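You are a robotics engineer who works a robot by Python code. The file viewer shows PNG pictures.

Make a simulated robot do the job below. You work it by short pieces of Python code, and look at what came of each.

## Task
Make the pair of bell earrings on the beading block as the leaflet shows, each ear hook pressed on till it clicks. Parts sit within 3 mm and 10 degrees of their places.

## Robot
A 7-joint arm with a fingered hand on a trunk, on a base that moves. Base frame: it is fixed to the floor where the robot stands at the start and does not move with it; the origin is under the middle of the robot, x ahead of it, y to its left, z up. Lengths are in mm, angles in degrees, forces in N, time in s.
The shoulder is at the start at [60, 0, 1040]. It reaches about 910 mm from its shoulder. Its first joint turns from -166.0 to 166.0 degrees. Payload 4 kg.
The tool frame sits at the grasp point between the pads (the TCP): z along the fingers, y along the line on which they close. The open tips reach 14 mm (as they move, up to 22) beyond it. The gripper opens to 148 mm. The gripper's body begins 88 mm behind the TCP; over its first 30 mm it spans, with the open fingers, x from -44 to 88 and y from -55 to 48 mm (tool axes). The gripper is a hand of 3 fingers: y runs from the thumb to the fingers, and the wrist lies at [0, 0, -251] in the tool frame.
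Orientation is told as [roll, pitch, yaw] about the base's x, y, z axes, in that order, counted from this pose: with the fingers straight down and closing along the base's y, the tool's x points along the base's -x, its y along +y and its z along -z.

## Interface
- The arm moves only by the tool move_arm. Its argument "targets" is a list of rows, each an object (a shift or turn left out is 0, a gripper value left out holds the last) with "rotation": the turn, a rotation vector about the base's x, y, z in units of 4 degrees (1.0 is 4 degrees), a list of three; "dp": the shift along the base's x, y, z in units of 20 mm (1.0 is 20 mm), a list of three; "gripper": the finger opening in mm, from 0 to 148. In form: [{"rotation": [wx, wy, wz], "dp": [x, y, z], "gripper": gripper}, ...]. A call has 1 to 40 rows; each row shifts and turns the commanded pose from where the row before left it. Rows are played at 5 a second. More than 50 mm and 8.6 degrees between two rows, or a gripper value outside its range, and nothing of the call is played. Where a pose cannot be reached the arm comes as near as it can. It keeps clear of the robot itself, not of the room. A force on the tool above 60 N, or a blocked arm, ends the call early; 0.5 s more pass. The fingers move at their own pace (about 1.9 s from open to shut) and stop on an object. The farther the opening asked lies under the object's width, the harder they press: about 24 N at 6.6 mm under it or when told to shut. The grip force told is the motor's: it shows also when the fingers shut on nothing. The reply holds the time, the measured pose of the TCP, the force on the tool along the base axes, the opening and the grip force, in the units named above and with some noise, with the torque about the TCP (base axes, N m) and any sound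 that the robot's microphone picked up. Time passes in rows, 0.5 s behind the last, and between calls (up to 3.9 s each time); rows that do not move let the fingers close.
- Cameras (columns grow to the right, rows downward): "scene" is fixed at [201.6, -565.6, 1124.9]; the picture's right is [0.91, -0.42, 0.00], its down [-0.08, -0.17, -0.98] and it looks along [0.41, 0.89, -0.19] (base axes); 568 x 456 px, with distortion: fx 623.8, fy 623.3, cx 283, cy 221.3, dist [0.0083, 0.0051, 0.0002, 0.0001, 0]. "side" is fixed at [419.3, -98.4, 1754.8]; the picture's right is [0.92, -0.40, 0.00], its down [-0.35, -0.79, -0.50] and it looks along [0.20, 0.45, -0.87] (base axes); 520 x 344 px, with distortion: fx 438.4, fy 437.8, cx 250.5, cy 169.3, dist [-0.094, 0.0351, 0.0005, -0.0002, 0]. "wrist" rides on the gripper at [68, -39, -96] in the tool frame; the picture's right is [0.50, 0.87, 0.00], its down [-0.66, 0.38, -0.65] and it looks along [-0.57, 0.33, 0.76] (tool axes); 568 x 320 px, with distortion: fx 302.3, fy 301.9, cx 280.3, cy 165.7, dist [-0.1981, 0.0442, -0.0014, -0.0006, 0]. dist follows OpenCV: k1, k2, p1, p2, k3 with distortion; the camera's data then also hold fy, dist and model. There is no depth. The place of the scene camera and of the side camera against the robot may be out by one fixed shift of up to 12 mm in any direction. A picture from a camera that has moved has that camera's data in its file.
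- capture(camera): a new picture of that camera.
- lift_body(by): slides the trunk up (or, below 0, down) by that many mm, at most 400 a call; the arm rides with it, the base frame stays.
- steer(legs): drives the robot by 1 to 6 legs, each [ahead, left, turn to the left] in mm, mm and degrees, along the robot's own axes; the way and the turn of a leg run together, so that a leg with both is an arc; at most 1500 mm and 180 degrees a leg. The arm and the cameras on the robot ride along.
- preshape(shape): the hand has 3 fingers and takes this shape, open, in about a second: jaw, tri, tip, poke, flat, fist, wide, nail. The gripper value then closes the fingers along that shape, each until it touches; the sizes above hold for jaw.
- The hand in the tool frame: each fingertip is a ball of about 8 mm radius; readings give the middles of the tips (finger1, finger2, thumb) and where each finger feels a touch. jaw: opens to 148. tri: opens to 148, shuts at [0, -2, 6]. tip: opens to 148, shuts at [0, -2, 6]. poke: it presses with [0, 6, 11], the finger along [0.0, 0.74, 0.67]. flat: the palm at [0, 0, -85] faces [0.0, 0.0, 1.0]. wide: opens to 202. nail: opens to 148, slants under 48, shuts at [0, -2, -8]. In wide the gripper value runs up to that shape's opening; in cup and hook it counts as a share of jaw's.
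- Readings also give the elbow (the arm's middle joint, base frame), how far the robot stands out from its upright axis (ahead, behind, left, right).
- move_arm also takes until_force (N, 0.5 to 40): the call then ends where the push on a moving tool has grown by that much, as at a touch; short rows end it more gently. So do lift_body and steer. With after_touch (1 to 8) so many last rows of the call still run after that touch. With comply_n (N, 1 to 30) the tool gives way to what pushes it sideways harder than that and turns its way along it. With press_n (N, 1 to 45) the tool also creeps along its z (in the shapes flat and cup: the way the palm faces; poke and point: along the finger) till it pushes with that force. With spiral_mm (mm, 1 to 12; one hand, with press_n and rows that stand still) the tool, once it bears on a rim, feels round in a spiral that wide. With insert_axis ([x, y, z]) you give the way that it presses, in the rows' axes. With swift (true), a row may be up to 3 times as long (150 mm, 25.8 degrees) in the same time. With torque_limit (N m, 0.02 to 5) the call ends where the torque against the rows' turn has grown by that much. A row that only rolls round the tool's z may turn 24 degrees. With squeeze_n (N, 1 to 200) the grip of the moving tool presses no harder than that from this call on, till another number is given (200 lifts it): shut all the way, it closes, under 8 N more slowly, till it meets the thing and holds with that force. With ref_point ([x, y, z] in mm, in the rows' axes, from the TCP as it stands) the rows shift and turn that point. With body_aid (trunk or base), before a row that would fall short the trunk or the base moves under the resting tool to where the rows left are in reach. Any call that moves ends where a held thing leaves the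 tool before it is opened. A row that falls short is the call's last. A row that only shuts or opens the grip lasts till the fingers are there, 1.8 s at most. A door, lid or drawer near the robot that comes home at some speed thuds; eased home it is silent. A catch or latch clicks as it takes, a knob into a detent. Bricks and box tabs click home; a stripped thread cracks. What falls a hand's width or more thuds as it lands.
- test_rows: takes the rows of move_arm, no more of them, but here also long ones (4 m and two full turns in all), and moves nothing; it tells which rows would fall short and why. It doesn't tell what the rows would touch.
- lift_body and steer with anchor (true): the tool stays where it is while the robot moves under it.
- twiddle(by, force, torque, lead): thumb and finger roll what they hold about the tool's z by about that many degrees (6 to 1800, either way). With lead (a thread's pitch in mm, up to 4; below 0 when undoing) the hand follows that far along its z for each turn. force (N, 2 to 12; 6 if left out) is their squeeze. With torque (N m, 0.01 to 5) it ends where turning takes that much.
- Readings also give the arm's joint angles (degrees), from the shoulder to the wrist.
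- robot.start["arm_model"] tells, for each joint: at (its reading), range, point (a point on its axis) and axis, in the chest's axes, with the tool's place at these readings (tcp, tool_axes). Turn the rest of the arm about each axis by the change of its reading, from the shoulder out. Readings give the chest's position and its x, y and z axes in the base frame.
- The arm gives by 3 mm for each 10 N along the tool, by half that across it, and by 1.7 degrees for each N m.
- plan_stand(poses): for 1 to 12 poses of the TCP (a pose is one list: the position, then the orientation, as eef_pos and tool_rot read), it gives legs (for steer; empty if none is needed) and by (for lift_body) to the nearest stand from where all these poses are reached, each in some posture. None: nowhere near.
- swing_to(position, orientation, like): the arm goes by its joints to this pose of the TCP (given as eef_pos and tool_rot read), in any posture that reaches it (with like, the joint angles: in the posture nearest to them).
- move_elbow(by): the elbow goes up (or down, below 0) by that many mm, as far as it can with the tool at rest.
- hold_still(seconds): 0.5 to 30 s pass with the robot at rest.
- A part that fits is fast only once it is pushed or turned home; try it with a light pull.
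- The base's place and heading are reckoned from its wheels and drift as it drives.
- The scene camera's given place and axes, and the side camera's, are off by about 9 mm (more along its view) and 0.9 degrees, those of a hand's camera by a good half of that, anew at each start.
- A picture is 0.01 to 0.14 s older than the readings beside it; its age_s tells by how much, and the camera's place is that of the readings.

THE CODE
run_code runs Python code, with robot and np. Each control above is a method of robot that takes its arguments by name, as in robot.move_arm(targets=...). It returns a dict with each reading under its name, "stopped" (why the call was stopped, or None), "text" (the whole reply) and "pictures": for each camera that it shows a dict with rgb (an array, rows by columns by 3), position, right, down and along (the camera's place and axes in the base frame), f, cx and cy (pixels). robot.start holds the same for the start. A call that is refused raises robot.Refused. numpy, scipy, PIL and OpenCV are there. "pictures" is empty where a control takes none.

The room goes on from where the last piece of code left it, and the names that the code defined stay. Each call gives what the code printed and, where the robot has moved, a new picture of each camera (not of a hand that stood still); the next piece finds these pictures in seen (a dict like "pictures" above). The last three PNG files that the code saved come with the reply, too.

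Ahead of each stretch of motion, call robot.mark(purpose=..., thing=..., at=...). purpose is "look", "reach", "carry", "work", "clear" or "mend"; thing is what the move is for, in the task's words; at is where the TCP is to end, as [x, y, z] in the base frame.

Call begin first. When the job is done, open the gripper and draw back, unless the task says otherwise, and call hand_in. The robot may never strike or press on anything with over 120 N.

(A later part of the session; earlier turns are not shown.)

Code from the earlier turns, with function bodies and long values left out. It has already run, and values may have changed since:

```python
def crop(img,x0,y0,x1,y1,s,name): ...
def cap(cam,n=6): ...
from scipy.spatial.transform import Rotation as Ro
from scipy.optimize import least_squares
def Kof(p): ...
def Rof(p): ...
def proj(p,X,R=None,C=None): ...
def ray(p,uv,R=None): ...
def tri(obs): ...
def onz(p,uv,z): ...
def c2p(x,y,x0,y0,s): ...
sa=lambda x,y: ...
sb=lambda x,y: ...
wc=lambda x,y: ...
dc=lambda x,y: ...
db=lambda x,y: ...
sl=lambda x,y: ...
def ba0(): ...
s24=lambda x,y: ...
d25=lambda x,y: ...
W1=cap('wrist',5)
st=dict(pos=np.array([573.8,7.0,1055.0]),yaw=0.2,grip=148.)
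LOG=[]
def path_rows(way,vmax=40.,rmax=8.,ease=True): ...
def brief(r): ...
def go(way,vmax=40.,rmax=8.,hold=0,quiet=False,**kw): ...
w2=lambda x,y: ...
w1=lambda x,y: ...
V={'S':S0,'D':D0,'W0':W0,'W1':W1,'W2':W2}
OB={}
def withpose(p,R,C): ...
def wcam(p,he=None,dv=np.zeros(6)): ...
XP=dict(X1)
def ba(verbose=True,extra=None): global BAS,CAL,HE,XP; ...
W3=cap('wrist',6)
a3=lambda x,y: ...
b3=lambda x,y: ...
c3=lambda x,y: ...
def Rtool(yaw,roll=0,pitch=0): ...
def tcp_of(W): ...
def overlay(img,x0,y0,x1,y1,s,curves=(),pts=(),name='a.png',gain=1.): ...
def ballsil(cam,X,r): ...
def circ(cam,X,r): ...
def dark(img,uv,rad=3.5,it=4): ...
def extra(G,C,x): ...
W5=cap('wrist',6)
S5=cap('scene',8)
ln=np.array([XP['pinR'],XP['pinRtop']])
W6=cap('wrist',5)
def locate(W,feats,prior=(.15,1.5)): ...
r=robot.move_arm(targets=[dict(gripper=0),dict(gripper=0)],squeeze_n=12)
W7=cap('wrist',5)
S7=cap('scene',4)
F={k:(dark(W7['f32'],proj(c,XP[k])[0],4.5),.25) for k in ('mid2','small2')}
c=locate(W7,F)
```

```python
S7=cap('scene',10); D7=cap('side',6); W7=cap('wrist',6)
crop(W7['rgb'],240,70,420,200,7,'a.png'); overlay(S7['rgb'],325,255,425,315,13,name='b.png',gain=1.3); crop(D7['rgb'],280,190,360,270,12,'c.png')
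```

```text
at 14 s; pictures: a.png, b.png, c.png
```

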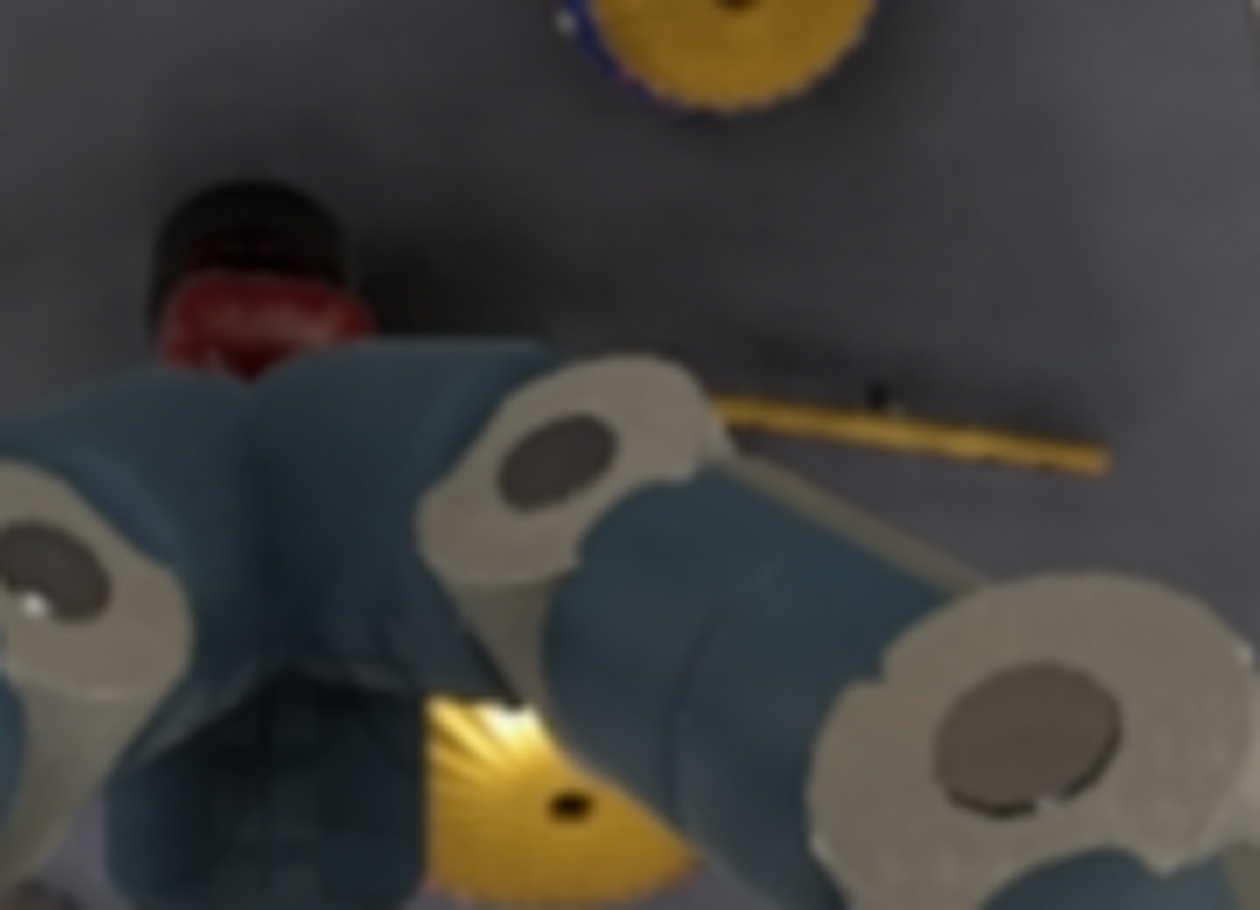

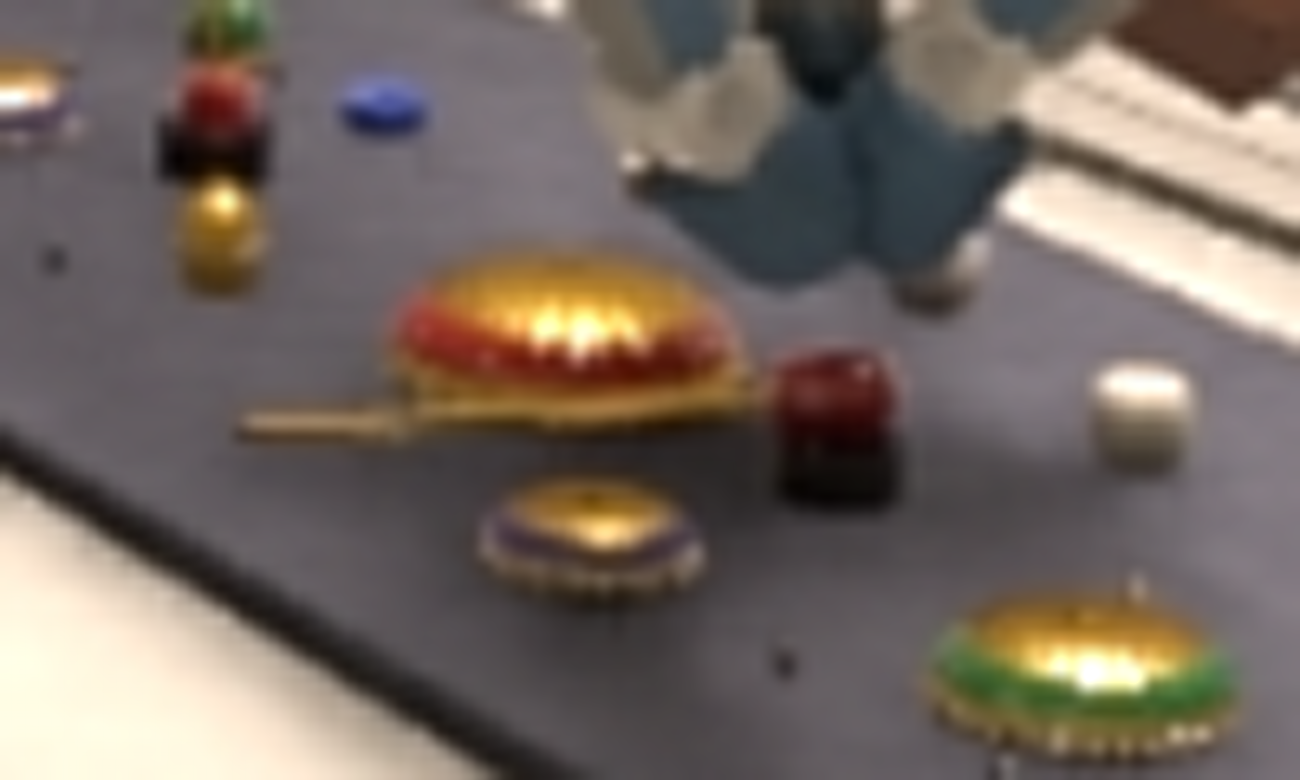

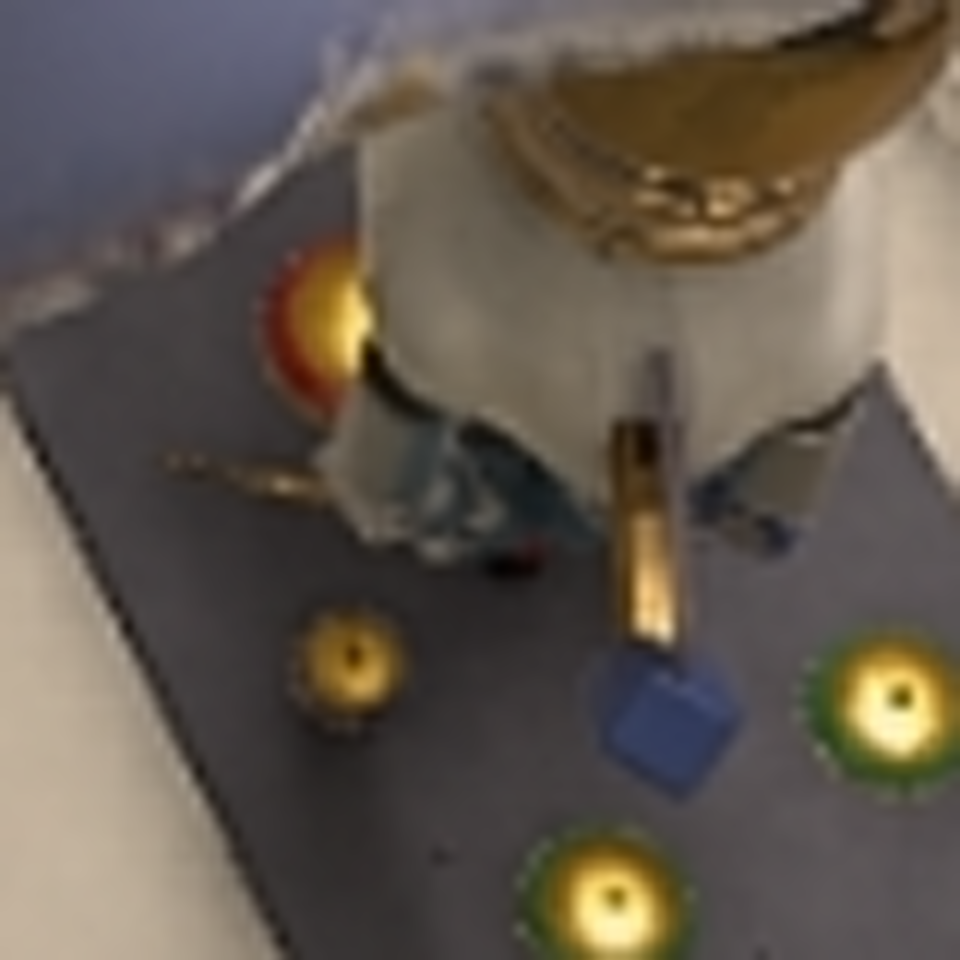

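```python
c7=locate(W7,{k:(dark(W7['f32'],proj(wcam(W7),XP[k])[0],4.5),.25) for k in ('mid2','small2')})
w7=lambda x,y:c2p(x,y,240,70,7); s7=lambda x,y:c2p(x,y,325,255,13); d7=lambda x,y:c2p(x,y,280,190,12)
tipP,e=tri([(c7,w7(1108,462)),(CAL['S'],s7(238,426)),(CAL['D'],d7(165,460))]); print('tip',tipP,e)
tipP,e=tri([(c7,w7(1108,462)),(CAL['S'],s7(238,426))]); print('tip',tipP,e)
hd,e=tri([(c7,w7(266,335)),(CAL['S'],s7(836,393))]); print('head',hd,e, np.linalg.norm(tipP-hd))
print('cup bottom front',tri([(c7,w7(252,180)),(CAL['S'],s7(838,508))]))
print('dot',tri([(c7,d25(555,75)*0+c2p(215,27,0,0,1)),(CAL['S'],s7(1138,585))]))
# finger joints (disc centres) in the tool frame
T7=c7['tcp']; Rt7=tcp_of(W7)[1]
o7=lambda x,y:c2p(x,y,200,60,6); q7=lambda x,y:c2p(x,y,350,210,10)
for n,a,b in [('f1 distal',o7(718,455),q7(305,540)),('th distal',o7(283,548),q7(478,492)),('f1 knuckle',np.array([386,175.5]),q7(228,347)),('th knuckle',np.array([160,173]),q7(645,345))]:
    X,e=tri([(c7,a),(CAL['S'],b)]); print(n,(Rt7.T@(X-T7)).round(1),e)
# other kit
s0=lambda x,y:c2p(x,y,0,0,2.4)
for n,a,b in [('board corner',s0(754,884),(W1,None)),]: pass
print('board FL',tri([(CAL['S'],s0(754,884)),(CAL['W0'],d25(783,350))]))
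print('cyl end',tri([(CAL['S'],s0(850,845)),(CAL['W0'],d25(715,395))]))
print('key top',tri([(CAL['S'],s0(1135,838)),(CAL['W0'],d25(539,487))]))
print('table corner',tri([(CAL['S'],s24(402,628)),(CAL['D'],d25(436,399))]))
print('tab',tri([(CAL['S'],sa(570,775)),(CAL['D'],dc(372,926)),(CAL['W1'],d25(984,146))]))
print('block bottom',tri([(CAL['S'],sa(696,738)),(CAL['W1'],w1(795,18))]))
for uv in [(207,312),(200,290),(150,270),(118,230),(104,150)]:
    d=ray(CAL['S'],uv)[0]; C=CAL['S']['position']; t=(np.array([258,133])-C[:2])@d[:2]/(d[:2]@d[:2]); X=C+t*d; print(uv,X.round(),np.linalg.norm(X[:2]-[258,133]).round())
```

```text
tip [668.582 222.853 814.962] [array([-0.9, -0.1]), array([ 0.1, -0.2]), array([-0.3,  0.1])]
tip [668.256 223.064 814.775] [array([-0.4, -0.3]), array([-0.1, -0.1])]
head [721.847 180.046 824.021] [array([-0.4, -0.1]), array([-0.1, -0. ])] 69.33983117511326
cup bottom front (array([719.944, 174.856, 811.973]), [array([1. , 0.2]), array([0.3, 0. ])])
dot (array([728.723, 131.011, 815.351]), [array([0., 0.]), array([ 0., -0.])])
f1 distal [ 24.    3.3 -10.5] [array([0.6, 0.2]), array([0.2, 0.1])]
th distal [  9.7 -17.7 -17.2] [array([1.1, 0.1]), array([0.3, 0. ])]
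f1 knuckle [ 39.1  10.2 -42.1] [array([-0.5, -0.3]), array([-0.1, -0.1])]
th knuckle [ 10.1 -41.4 -42.3] [array([-0.2,  0. ]), array([-0.,  0.])]
board FL (array([502.479,  -0.477, 810.555]), [array([-0.7,  0.3]), array([-0.4,  0.4])])
cyl end (array([535.718, -26.512, 833.178]), [array([-1.6,  0.9]), array([-0.9,  1.1])])
key top (array([646.731, -84.643, 839.606]), [array([-0.9,  0.7]), array([-0.5,  0.6])])
table corner (array([473.565, 517.085, 803.49 ]), [array([0.6, 0. ]), array([-0.4,  0. ])])
tab (array([544.803, 147.776, 807.709]), [array([-0.7, -0.1]), array([ 0.4, -0. ]), array([-0.2, -0. ])])
block bottom (array([578.287, 160.621, 805.581]), [array([-0.7, -0.1]), array([-0.7,  0.3])])
(207, 312) [411.  86. 861.] 160.0
(200, 290) [404.  89. 887.] 153.0
(150, 270) [354. 112. 910.] 98.0
(118, 230) [323. 122. 957.] 66.0
(104, 150) [ 313.  125. 1045.] 56.0
at 14 s; pictures: none, as the robot has not moved
```

```python
st['R']=Rtool(35.)
def rows_to(way,vmax=40.,rmax=8.,ease=True):
    """way: list of (pos,R,grip) full poses"""
    Ps=[st['pos'].copy()];Rs=[st['R']];Gs=[st['grip']]
    for p,R,g in way:
        Ps.append(Ps[-1] if p is None else np.array(p,float)); Rs.append(Rs[-1] if R is None else (Rtool(R) if np.isscalar(R) else R)); Gs.append(Gs[-1] if g is None else g)
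    Ps=np.array(Ps); RR=Ro.from_matrix(np.array(Rs))
    ang=np.degrees((RR[1:]*RR[:-1].inv()).magnitude())
    seg=np.maximum(np.maximum(np.linalg.norm(np.diff(Ps,axis=0),axis=1)/vmax,ang/rmax),1e-3)
    s=np.r_[0,np.cumsum(seg)]; L=s[-1]
    n=max(1,int(np.ceil(L+(1.0 if ease and L>1 else 0)))); w=np.ones(n)
    if ease and n>=3: w[0]=w[-1]=0.5
    t=np.clip(np.r_[0,np.cumsum(w)]/w.sum()*L,0,L)
    from scipy.spatial.transform import Slerp
    Q=np.array([np.interp(t,s,Ps[:,i]) for i in range(3)]).T; G=np.interp(t,s,Gs); Rq=Slerp(s,RR)(t)
    rv=np.degrees((Rq[1:]*Rq[:-1].inv()).as_rotvec())
    rows=[]
    for i in range(n):
        row=dict(dp=[float(a) for a in (Q[i+1]-Q[i])/20],rotation=[float(a) for a in rv[i]/4])
        if abs(G[i+1]-G[i])>1e-6: row['gripper']=float(G[i+1])
        rows.append(row)
    return rows,(Ps[-1],Rs[-1],Gs[-1])
def mv(way,vmax=40.,rmax=8.,hold=0,grip=None,quiet=False,pre=(),**kw):
    rows,(p,R,g)=rows_to(way,vmax,rmax)
    if grip is not None: rows[0]['gripper']=float(grip); g=grip
    rows=list(pre)+rows+[dict(dp=[0,0,0])]*hold
    r=robot.move_arm(targets=rows,**kw)
    st.update(pos=p.copy(),R=R,grip=g,r=r)
    if r['stopped']:
        st['pos']=np.array(r['eef_pos'],float); print('STOPPED',r['stopped'])
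    LOG.append((p.copy(),{k:v for k,v in r.items() if k!='pictures'}))
    if not quiet: print('cmd',p.round(2)); brief(r)
    return r
def Rside(az,el):
    z=np.array([np.cos(np.radians(az))*np.cos(np.radians(el)),np.sin(np.radians(az))*np.cos(np.radians(el)),-np.sin(np.radians(el))])
    y=np.array([np.sin(np.radians(az)),-np.cos(np.radians(az)),0]); return np.c_[np.cross(y,z),y,z]
print(Rside(141.6,90).round(3),Rtool(-38.4).round(3))
for az in (70,85,100,115,130):
    rows,_=rows_to([([699,204,830],-38.4,None),([699,204,900],None,None),([600,200,910],Rside((141.6+az)/2,50),None),([544,200,900],Rside(az,10),None),([544,200,868],None,None)],vmax=200,rmax=20,ease=False)
    print(az,len(rows),robot.test_rows(targets=rows)['text'])
```

```text
[[-0.784  0.621 -0.   ]
 [ 0.621  0.784  0.   ]
 [ 0.     0.    -1.   ]] [[-0.784  0.621  0.   ]
 [ 0.621  0.784  0.   ]
 [ 0.     0.    -1.   ]]
70 10 every row is in reach
fingertips at the last pose, as now bent (base frame): [[547.0, 206.0, 873.0], [547.0, 203.0, 863.0], [541.0, 206.0, 868.0]]
85 10 every row is in reach
fingertips at the last pose, as now bent (base frame): [[546.0, 207.0, 872.0], [546.0, 204.0, 863.0], [540.0, 205.0, 868.0]]
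100 9 every row is in reach
fingertips at the last pose, as now bent (base frame): [[544.0, 207.0, 872.0], [546.0, 205.0, 863.0], [539.0, 204.0, 868.0]]
115 9 every row is in reach
fingertips at the last pose, as now bent (base frame): [[542.0, 207.0, 873.0], [544.0, 205.0, 863.0], [538.0, 203.0, 868.0]]
130 9 every row is in reach
fingertips at the last pose, as now bent (base frame): [[541.0, 207.0, 873.0], [543.0, 205.0, 863.0], [537.0, 201.0, 868.0]]
at 14 s; pictures: scene, wrist, side
```

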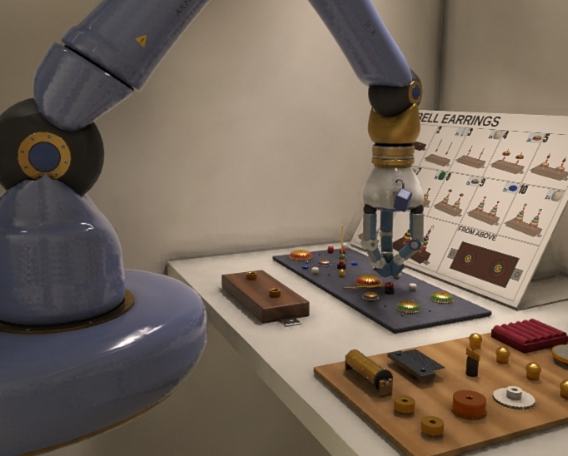

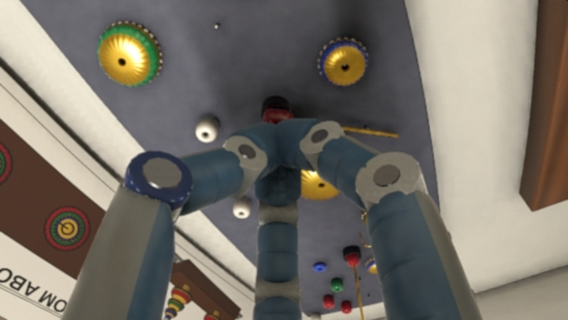

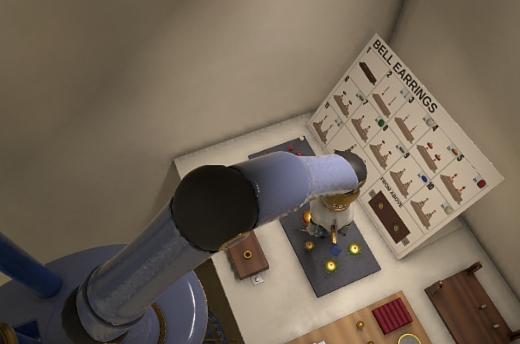

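```python
robot.mark(purpose='mend',thing='tipped head pin',at=[699.2,204.0,843])
r=mv([([712,192,852],0,None),([699.2,204.0,843],-38.4,None)],grip=17,hold=2)
W8=cap('wrist',6); S8=cap('scene',6)
c=wcam(W8)
crop(W8['rgb'],0,0,568,320,2.5,'a.png')
overlay(W8['rgb'],160,10,400,200,6,[(proj(c,np.array([hd,tipP])),(0,255,0))],[(proj(c,XP[k]),(255,0,0)) for k in ('small2','bigR','pearl2_h','mid1','mid2','pearl3_h')],name='b.png',gain=1.3)
overlay(S8['rgb'],325,235,425,315,12,name='c.png',gain=1.3)
```

```text
cmd [699.2 204.  843. ]
{'t': 16.5, 'stopped': None, 'eef_pos': [698.4, 204.4, 842.8], 'tool_rot': [0.1, -0.3, -38.3], 'contact_force': [0.4, 0.5, 0.3], 'gripper_width': 16.0, 'finger_force': 0.0}
   mean force: [0.44, -0.07, -0.05]
   fingertips: [[14.4, 8.4, 5.8], [-14.4, 8.2, 6.4], [0.2, -17.3, 6.0]]
   joint angles: [-8.2, 30.6, 1.2, 107.6, -1.3, 41.7, -41.3]
   joints allow a turn about the tool's z of: [260.0, -180.0]
   chest position: [198.3, 132.8, 1040.5]
at 17 s; pictures: scene, wrist, side, a.png, b.png, c.png
```

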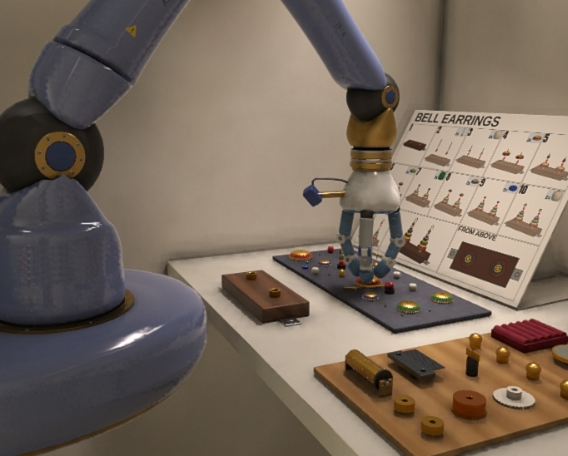

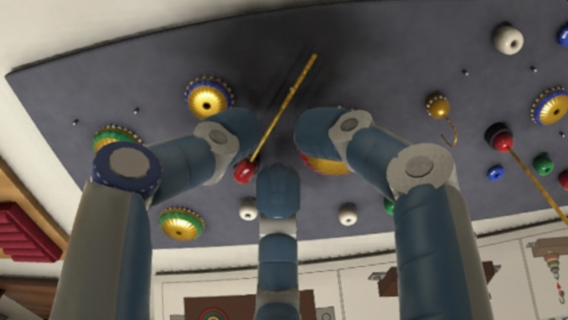

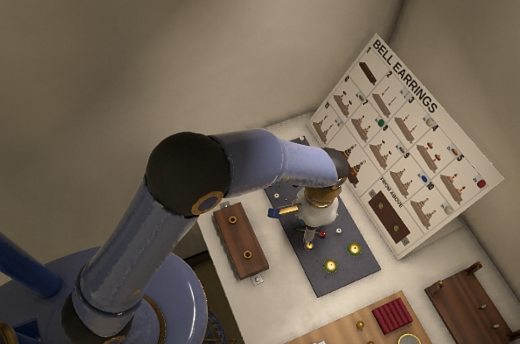

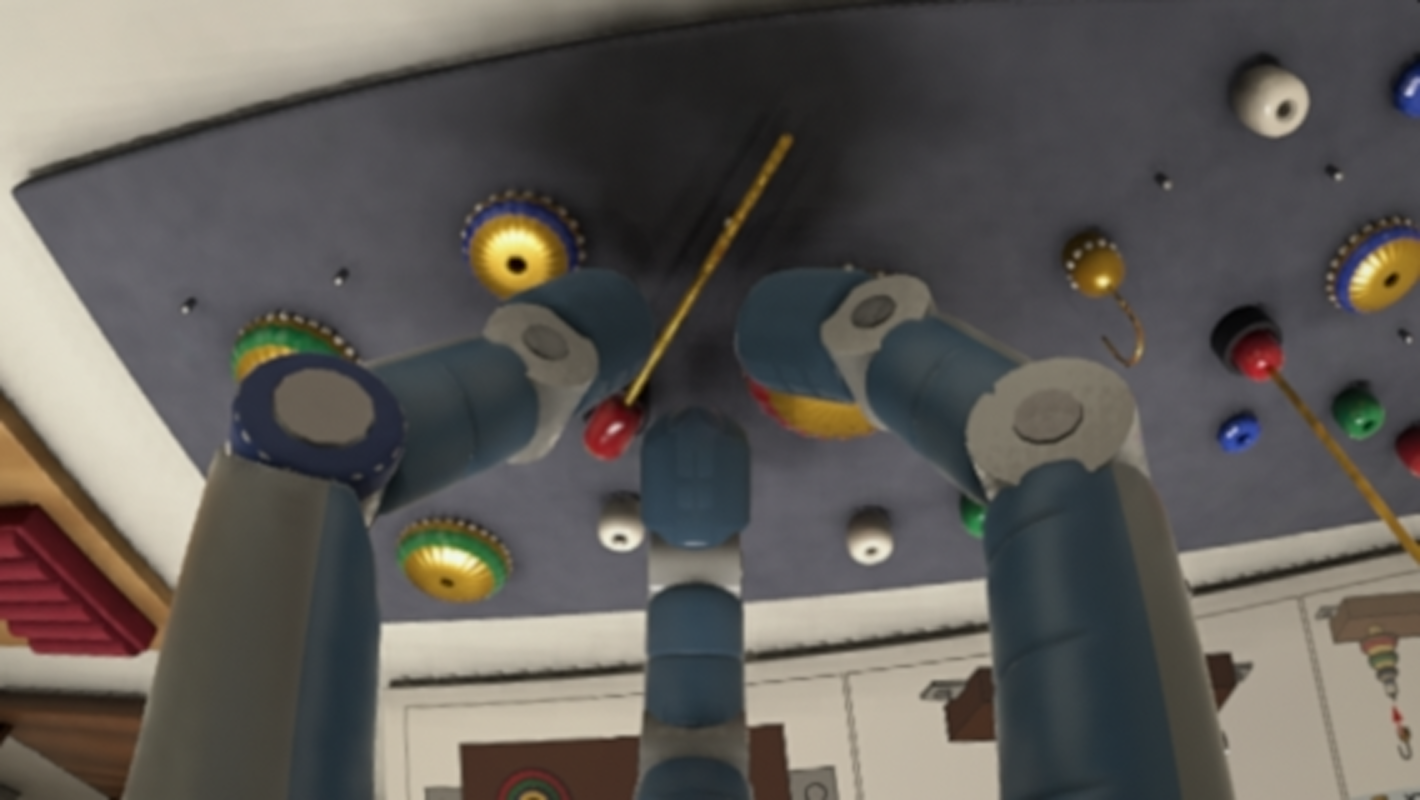

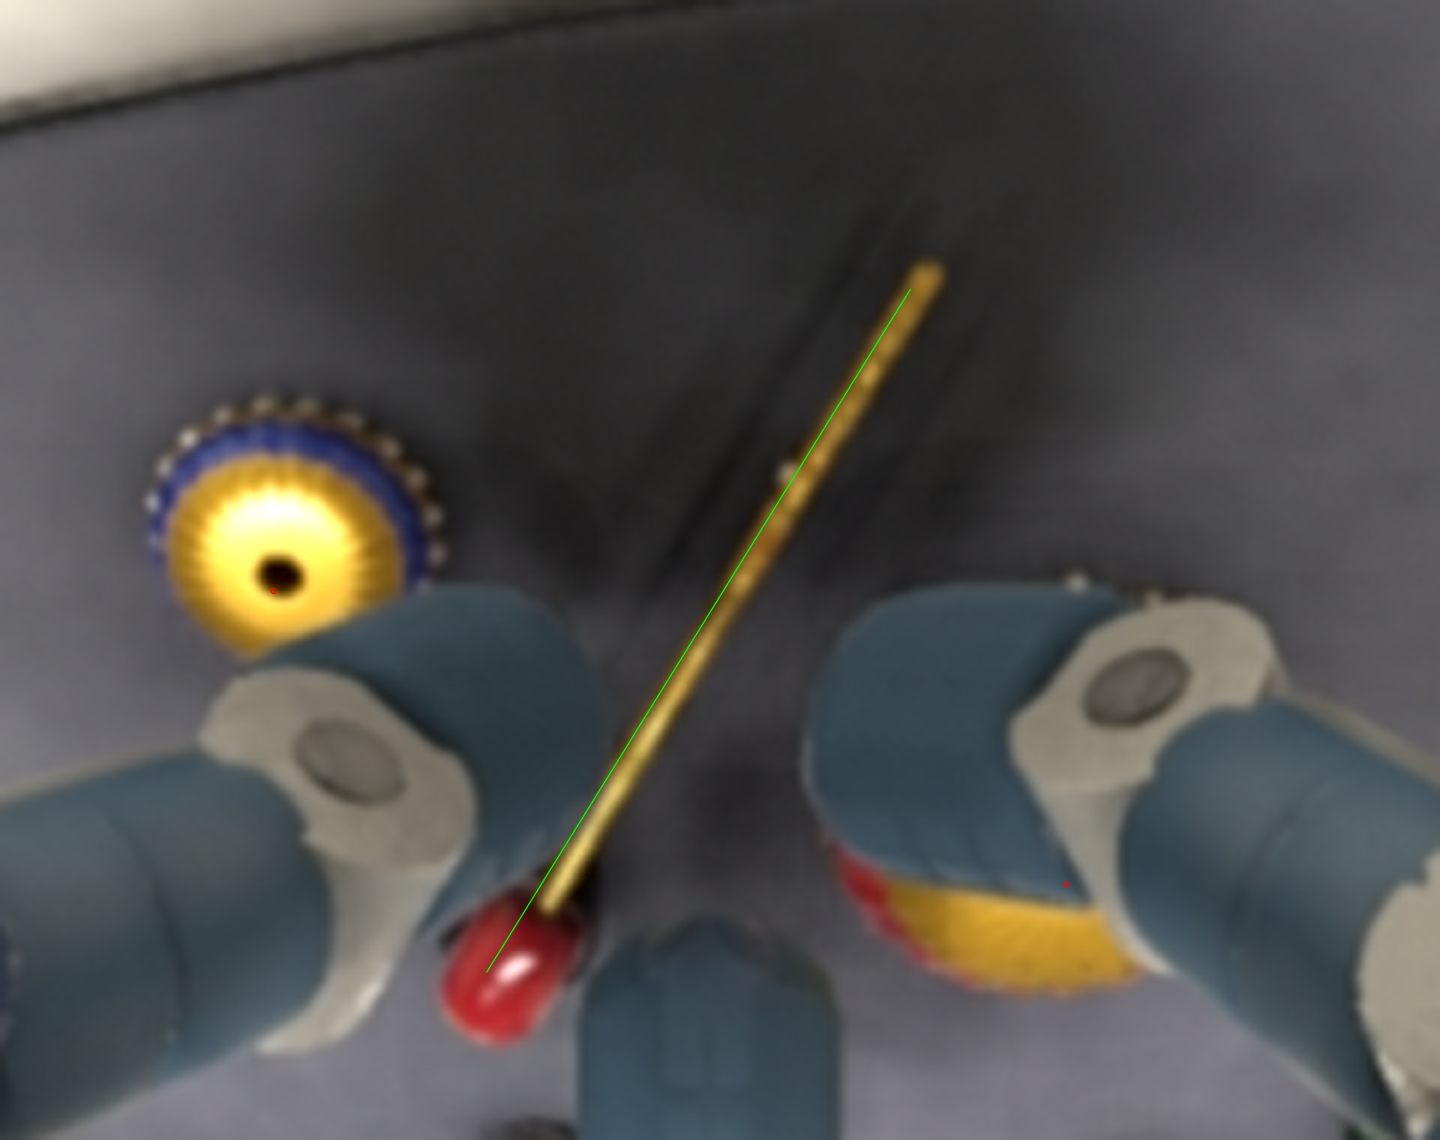

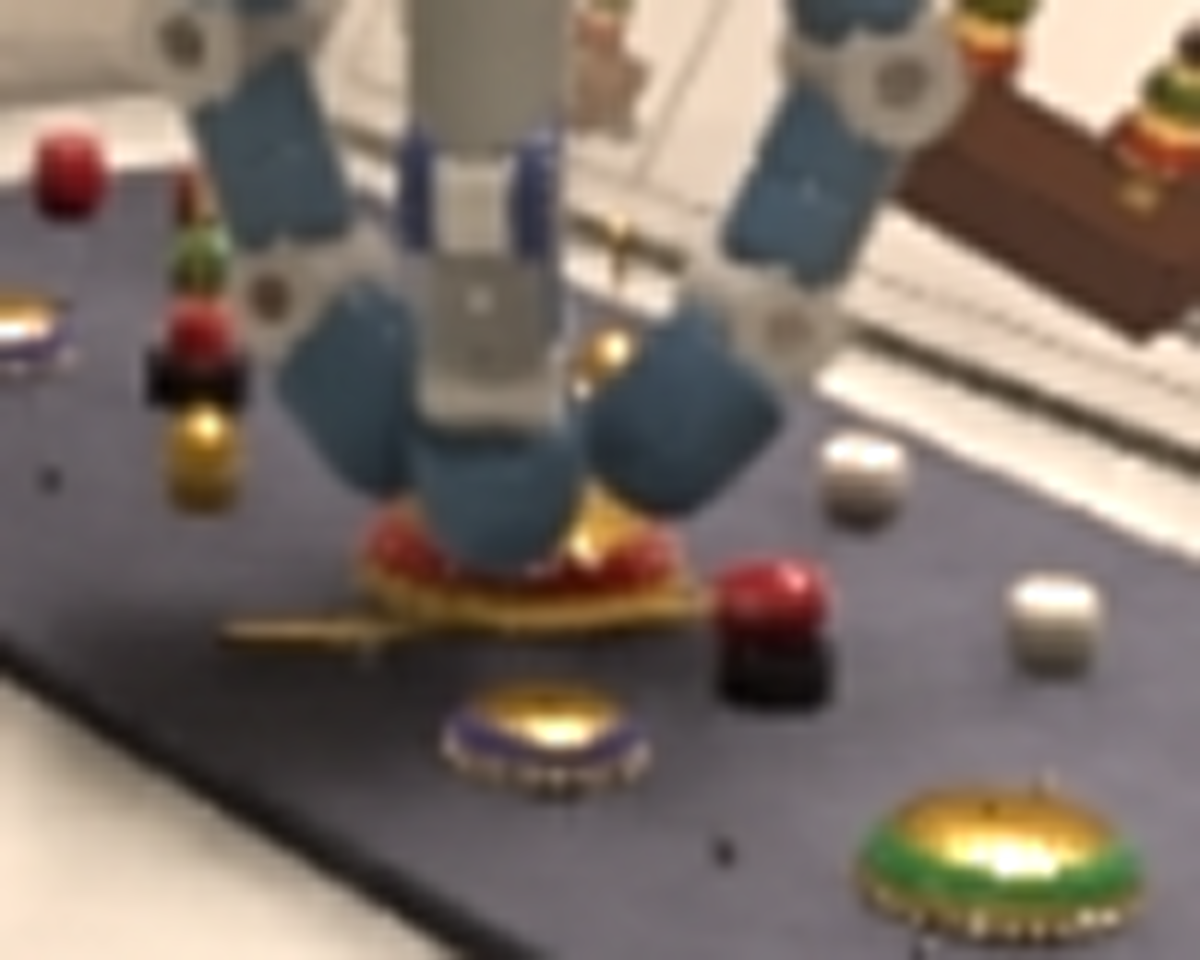

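```python
V['W8']=W8
w8=lambda x,y:c2p(x,y,160,10,6)
for k,uv,rad in [('mid2',d25(447,582),3.0),('small2',d25(517,264),5.5),('pearl2_h',d25(620,538),3.2),('pearl3_h',d25(871,551),3.2),('small1',d25(1391,279),4),('pearl1_h',d25(1285,109),5)]:
    q=dark(W8['f32'],uv,rad); OB[(k,'W8')]=(q,0.25)
for k,uv in dict(green1=d25(1358,411),pinL=d25(1258,354),hook1=d25(1095,263),pearl1=d25(1271,100),pearl3=d25(870,536),blue2=d25(1239,433),matFR=d25(14,190)).items(): OB[(k,'W8')]=(uv,0.7)
V['W7']=W7
for k,rad in [('mid2',4.5),('small2',4.5),('bigR',4.5),('pearl2_h',4),('pearl3_h',3.2)]: OB[(k,'W7')]=(dark(W7['f32'],proj(c7,XP[k])[0],rad),.25)
for key in list(OB):
    if key[0] in('matFL','matFR','matBR'): OB[key]=(OB[key][0],1.2)
OB[('lyTip','W8')]=(w8(930,268),.4);OB[('lyTip','W7')]=(w7(1104,462),.4);OB[('lyTip','S')]=(s7(240,426),.5)
OB[('lyHead','W8')]=(w8(512,970),.5);OB[('lyHead','S')]=(s7(836,393),.5);OB[('lyHead','W7')]=(w7(268,335),1.)
def extra(G,C,x):
    return np.r_[(x[3:6]-np.array([-0.248,-1.313,-2.318])-Rof(W3)@np.array([-1.42,1.21,2.5]))/1.3]
ba(extra=extra)
T8=tcp_of(W8)[0]+BAS.x[6+6*list(V).index('W8')+3:][:3]; Rt8=tcp_of(W8)[1]
print(T8,[ (Rt8.T@(XP[k]-T8)).round(1) for k in ('lyHead','lyTip','bigR','small2')])
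c=CAL['W8']; tips=np.array(st['r']['fingertips'])@Rt8.T+T8
overlay(W8['rgb'],180,70,380,250,6,[(ballsil(c,x,8),(255,255,0)) for x in tips]+[(proj(c,[T8+[0,0,0],T8-[0,0,100]]),(0,255,0))],name='a.png',gain=1.5)
overlay(S8['rgb'],325,235,425,315,12,[(ballsil(CAL['S'],x,8),(255,255,0)) for x in tips],name='b.png',gain=1.3)
```

```text
rms 0.581418600483077 HE [-0.164 -0.063  0.09 ] [ 1.195  1.208 -3.131] sd [0.08  0.113 0.171] [0.532 0.957 1.071]
S [-0.863  0.55   0.118] [  9.64    4.135 -15.626]
D [0.466 0.03  0.698] [8.969 0.698 4.128]
W0 [0.035 0.1   0.244] [5.963 2.47  2.483]
W1 [-0.048  0.043 -0.003] [-0.119  0.044 -0.072]
W2 [-0.013  0.006  0.025] [-0.434 -0.185 -0.011]
W3 [0.128 0.01  0.075] [-0.248  0.175  0.715]
W4 [ 0.02  -0.014 -0.03 ] [ 0.303  0.873 -0.12 ]
W5 [-0.033 -0.039 -0.066] [ 1.426 -0.674 -0.132]
W8 [ 0.004  0.004 -0.035] [ 0.244 -0.094 -0.621]
W7 [0.005 0.023 0.021] [-0.569 -0.017  0.325]
bigL [690.6 418.3 824.9] [0.9 1.2 1.5]
bigR [718.1 233.3 824.9] [0.5 0.7 1.5]
blkBL [579.4 330.6 825.9] [0.7 0.9 1.5]
blkBR [578.  161.4 825.9] [0.6 0.8 1.5]
blkFL [511.  331.5 825.9] [0.7 1.  1.5]
blkFR [510.9 161.2 825.9] [0.7 1.  1.5]
blue1 [666.6 350.5 814.6] [0.9 1.2 1.6]
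blue2 [755.3 337.4 814.6] [0.8 0.9 1.6]
green1 [750.5 371.1 817.7] [0.8 1.  1.6]
green2 [769.3 268.1 817.7] [0.7 0.8 1.6]
green2_h [769.4 268.1 822.2] [0.7 0.8 1.6]
hook1 [699.6 284.4 817.2] [0.6 0.7 1.5]
hook2 [772.1 294.8 817.2] [0.9 0.9 1.6]
lyHead [722.7 183.2 824. ] [0.6 0.5 1.5]
lyTip [668.4 225.2 814.8] [0.5 0.5 1.5]
matBR [807.2  60.4 809.7] [1.8 1.5 1.6]
matFL [649.8 451.2 809.7] [2.2 3.1 1.6]
matFR [648.7  61.2 809.7] [0.9 1.  1.6]
mid1 [705.7 111.2 821.9] [0.6 0.5 1.5]
mid2 [773.9 124.5 821.9] [0.6 0.6 1.5]
pearl1 [666.9 315.  818.1] [0.6 0.7 1.5]
pearl1_h [667.  314.9 822.3] [0.6 0.7 1.5]
pearl2 [760.6 176.2 818.1] [0.5 0.5 1.5]
pearl2_h [760.6 176.3 822.3] [0.5 0.5 1.5]
pearl3 [774.9 238.7 818.1] [0.6 0.6 1.5]
pearl3_h [774.9 238.6 822.3] [0.5 0.5 1.5]
pearl4 [796.6 441.7 818.1] [1.1 1.4 1.5]
pinL [724.2 327.8 821.4] [0.7 0.8 1.5]
pinLtop [724.1 328.1 887.7] [0.7 0.9 1.5]
pinR [723.2 182.8 821.5] [0.5 0.6 1.5]
pinRtop [723.6 183.3 887.8] [0.5 0.5 1.5]
red1 [756.4 425.  818.7] [1.  1.4 1.6]
red2 [768.9 401.8 818.7] [0.9 1.2 1.6]
small1 [708.  358.8 819.8] [0.7 0.7 1.5]
small2 [683.6 172.9 819.8] [0.5 0.5 1.4]
sockL [545.2 291.7 835.4] [0.6 0.8 1.5]
sockR [544.4 201.4 835.5] [0.6 0.7 1.5]
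  res blkFR S [ 1.1 -0.2]
  res green2_h W2 [-0.  1.]
  res lyHead W7 [-1.2  2.3]
[698.855 204.316 844.295] [array([-31.7,  -1.8,  20.5]), array([37.1, -2.5, 29.3]), array([ 2.9, 34.7, 19.4]), array([ -7.4, -34.1,  24.5])]
at 17 s; pictures: a.png, b.png
```

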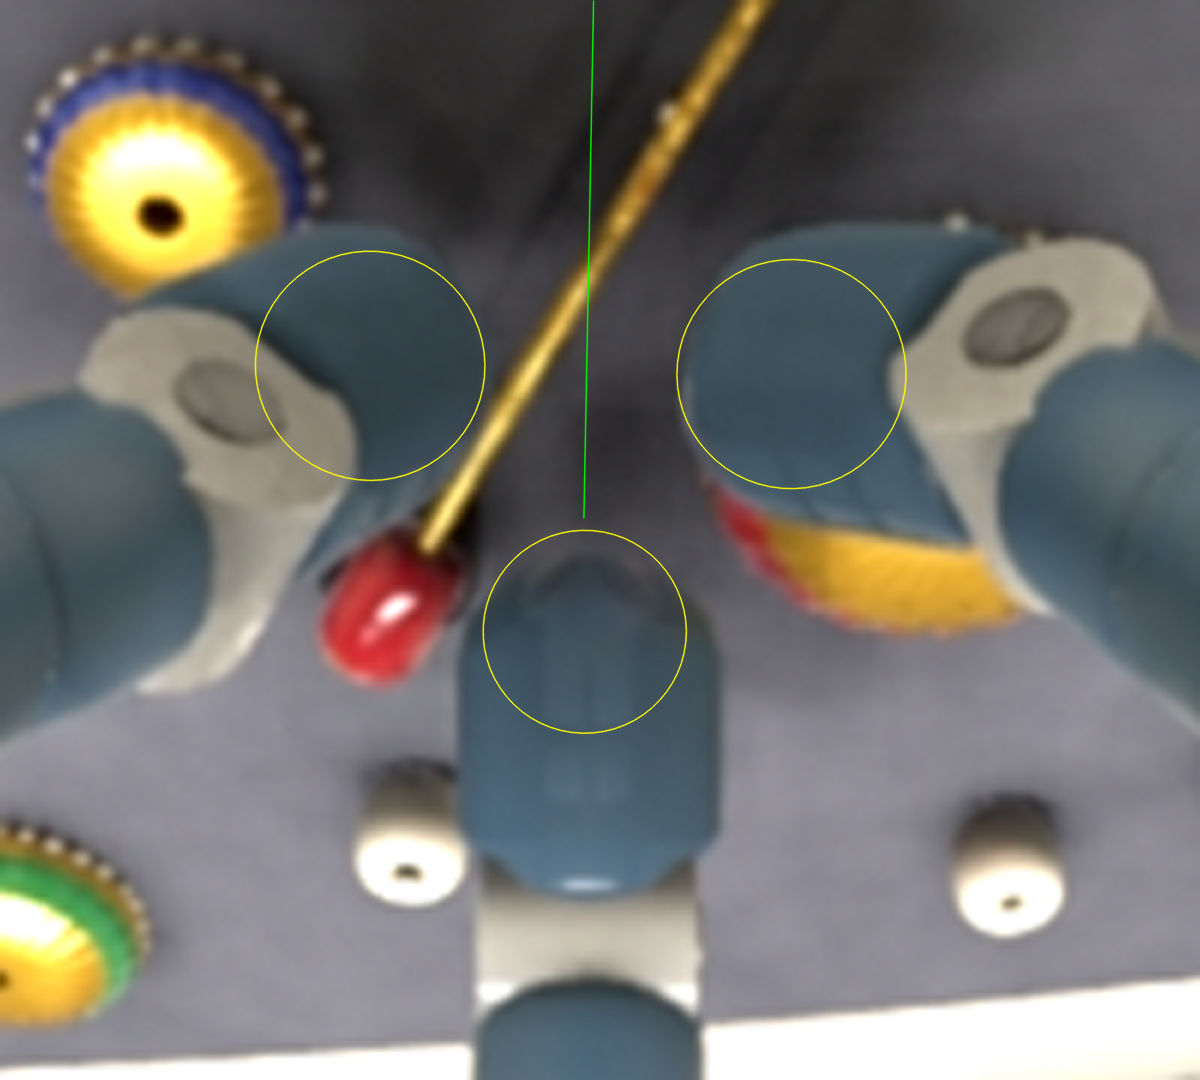

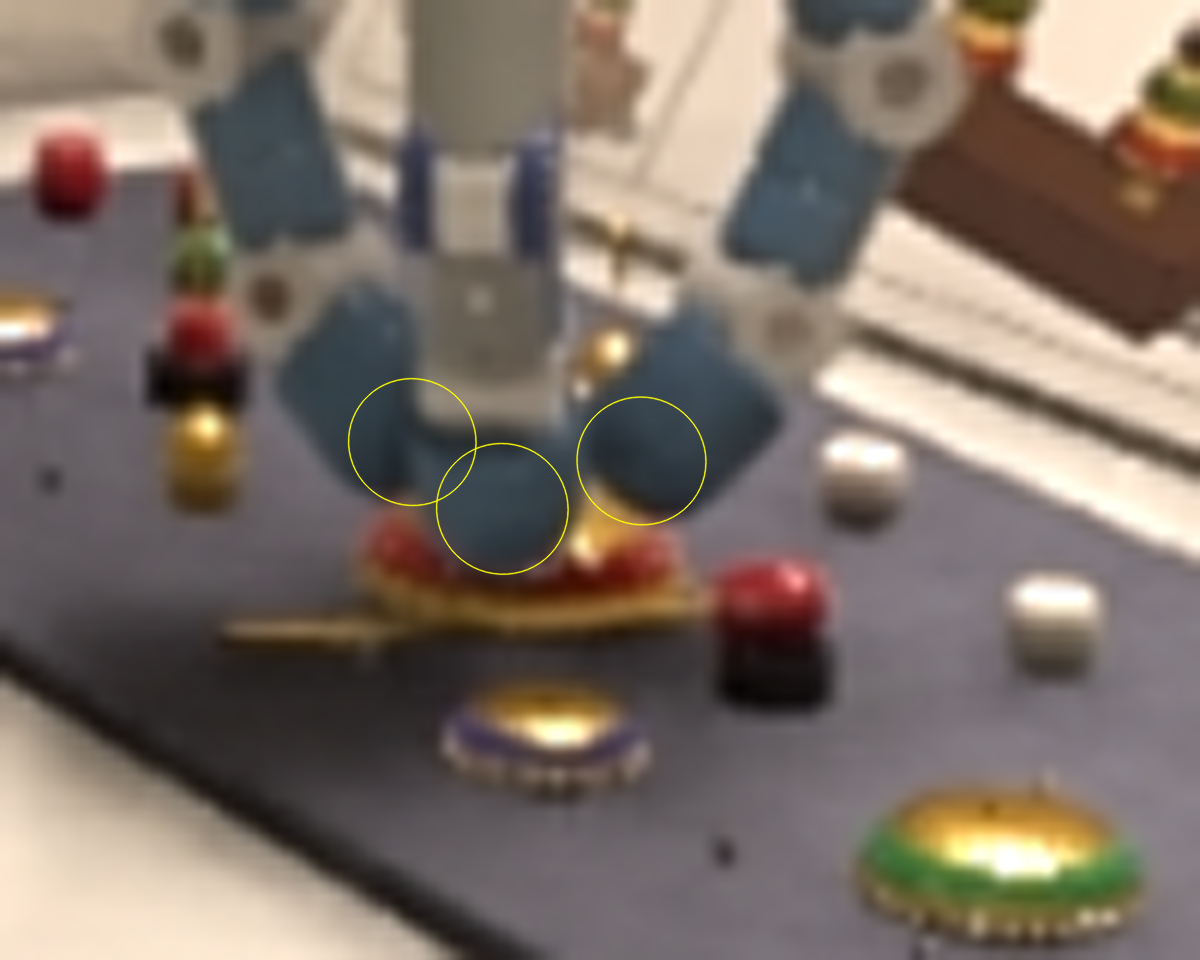

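```python
robot.mark(purpose='mend',thing='tipped head pin',at=[698.6,207.3,826])
rows,(p,R,g)=rows_to([([698.6,207.3,838],None,None),([698.6,207.3,829],None,None)],vmax=5)
rows+=[dict(dp=[0,0,-0.8/20])]*9
r=robot.move_arm(targets=rows,until_force=1.5); brief(r); st['r']=r
W9=cap('wrist',6); S9=cap('scene',6); print(tcp_of(W9)[0])
overlay(W9['rgb'],180,50,380,230,6,name='a.png',gain=1.6)
overlay(S9['rgb'],325,235,425,315,12,name='b.png',gain=1.3)
```

```text
{'t': 20.0, 'stopped': "stopped in row 14: the force on the tool changed by as much as was asked; the commanded pose now lies on the row's line, as far along as the tool got", 'eef_pos': [697.7, 208.5, 823.1], 'tool_rot': [0.0, -0.3, -38.2], 'contact_force': [-0.1, -0.4, 0.6], 'gripper_width': 15.9, 'finger_force': 0.0}
   fingertips: [[14.4, 8.4, 5.8], [-14.4, 8.2, 6.4], [0.2, -17.3, 6.0]]
   touch: [-, -, [2.0, -18.3, 14.4]]
   joint angles: [-8.7, 33.1, 1.3, 107.9, -1.5, 39.0, -40.7]
   joints allow a turn about the tool's z of: [260.0, -180.0]
   chest position: [198.3, 132.8, 1040.5]
   stopped in row 14: the force on the tool changed by as much as was asked; the commanded pose now lies on the row's line, as far along as the tool got
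[699.313 208.422 824.722]
at 20 s; pictures: scene, wrist, side, a.png, b.png
```

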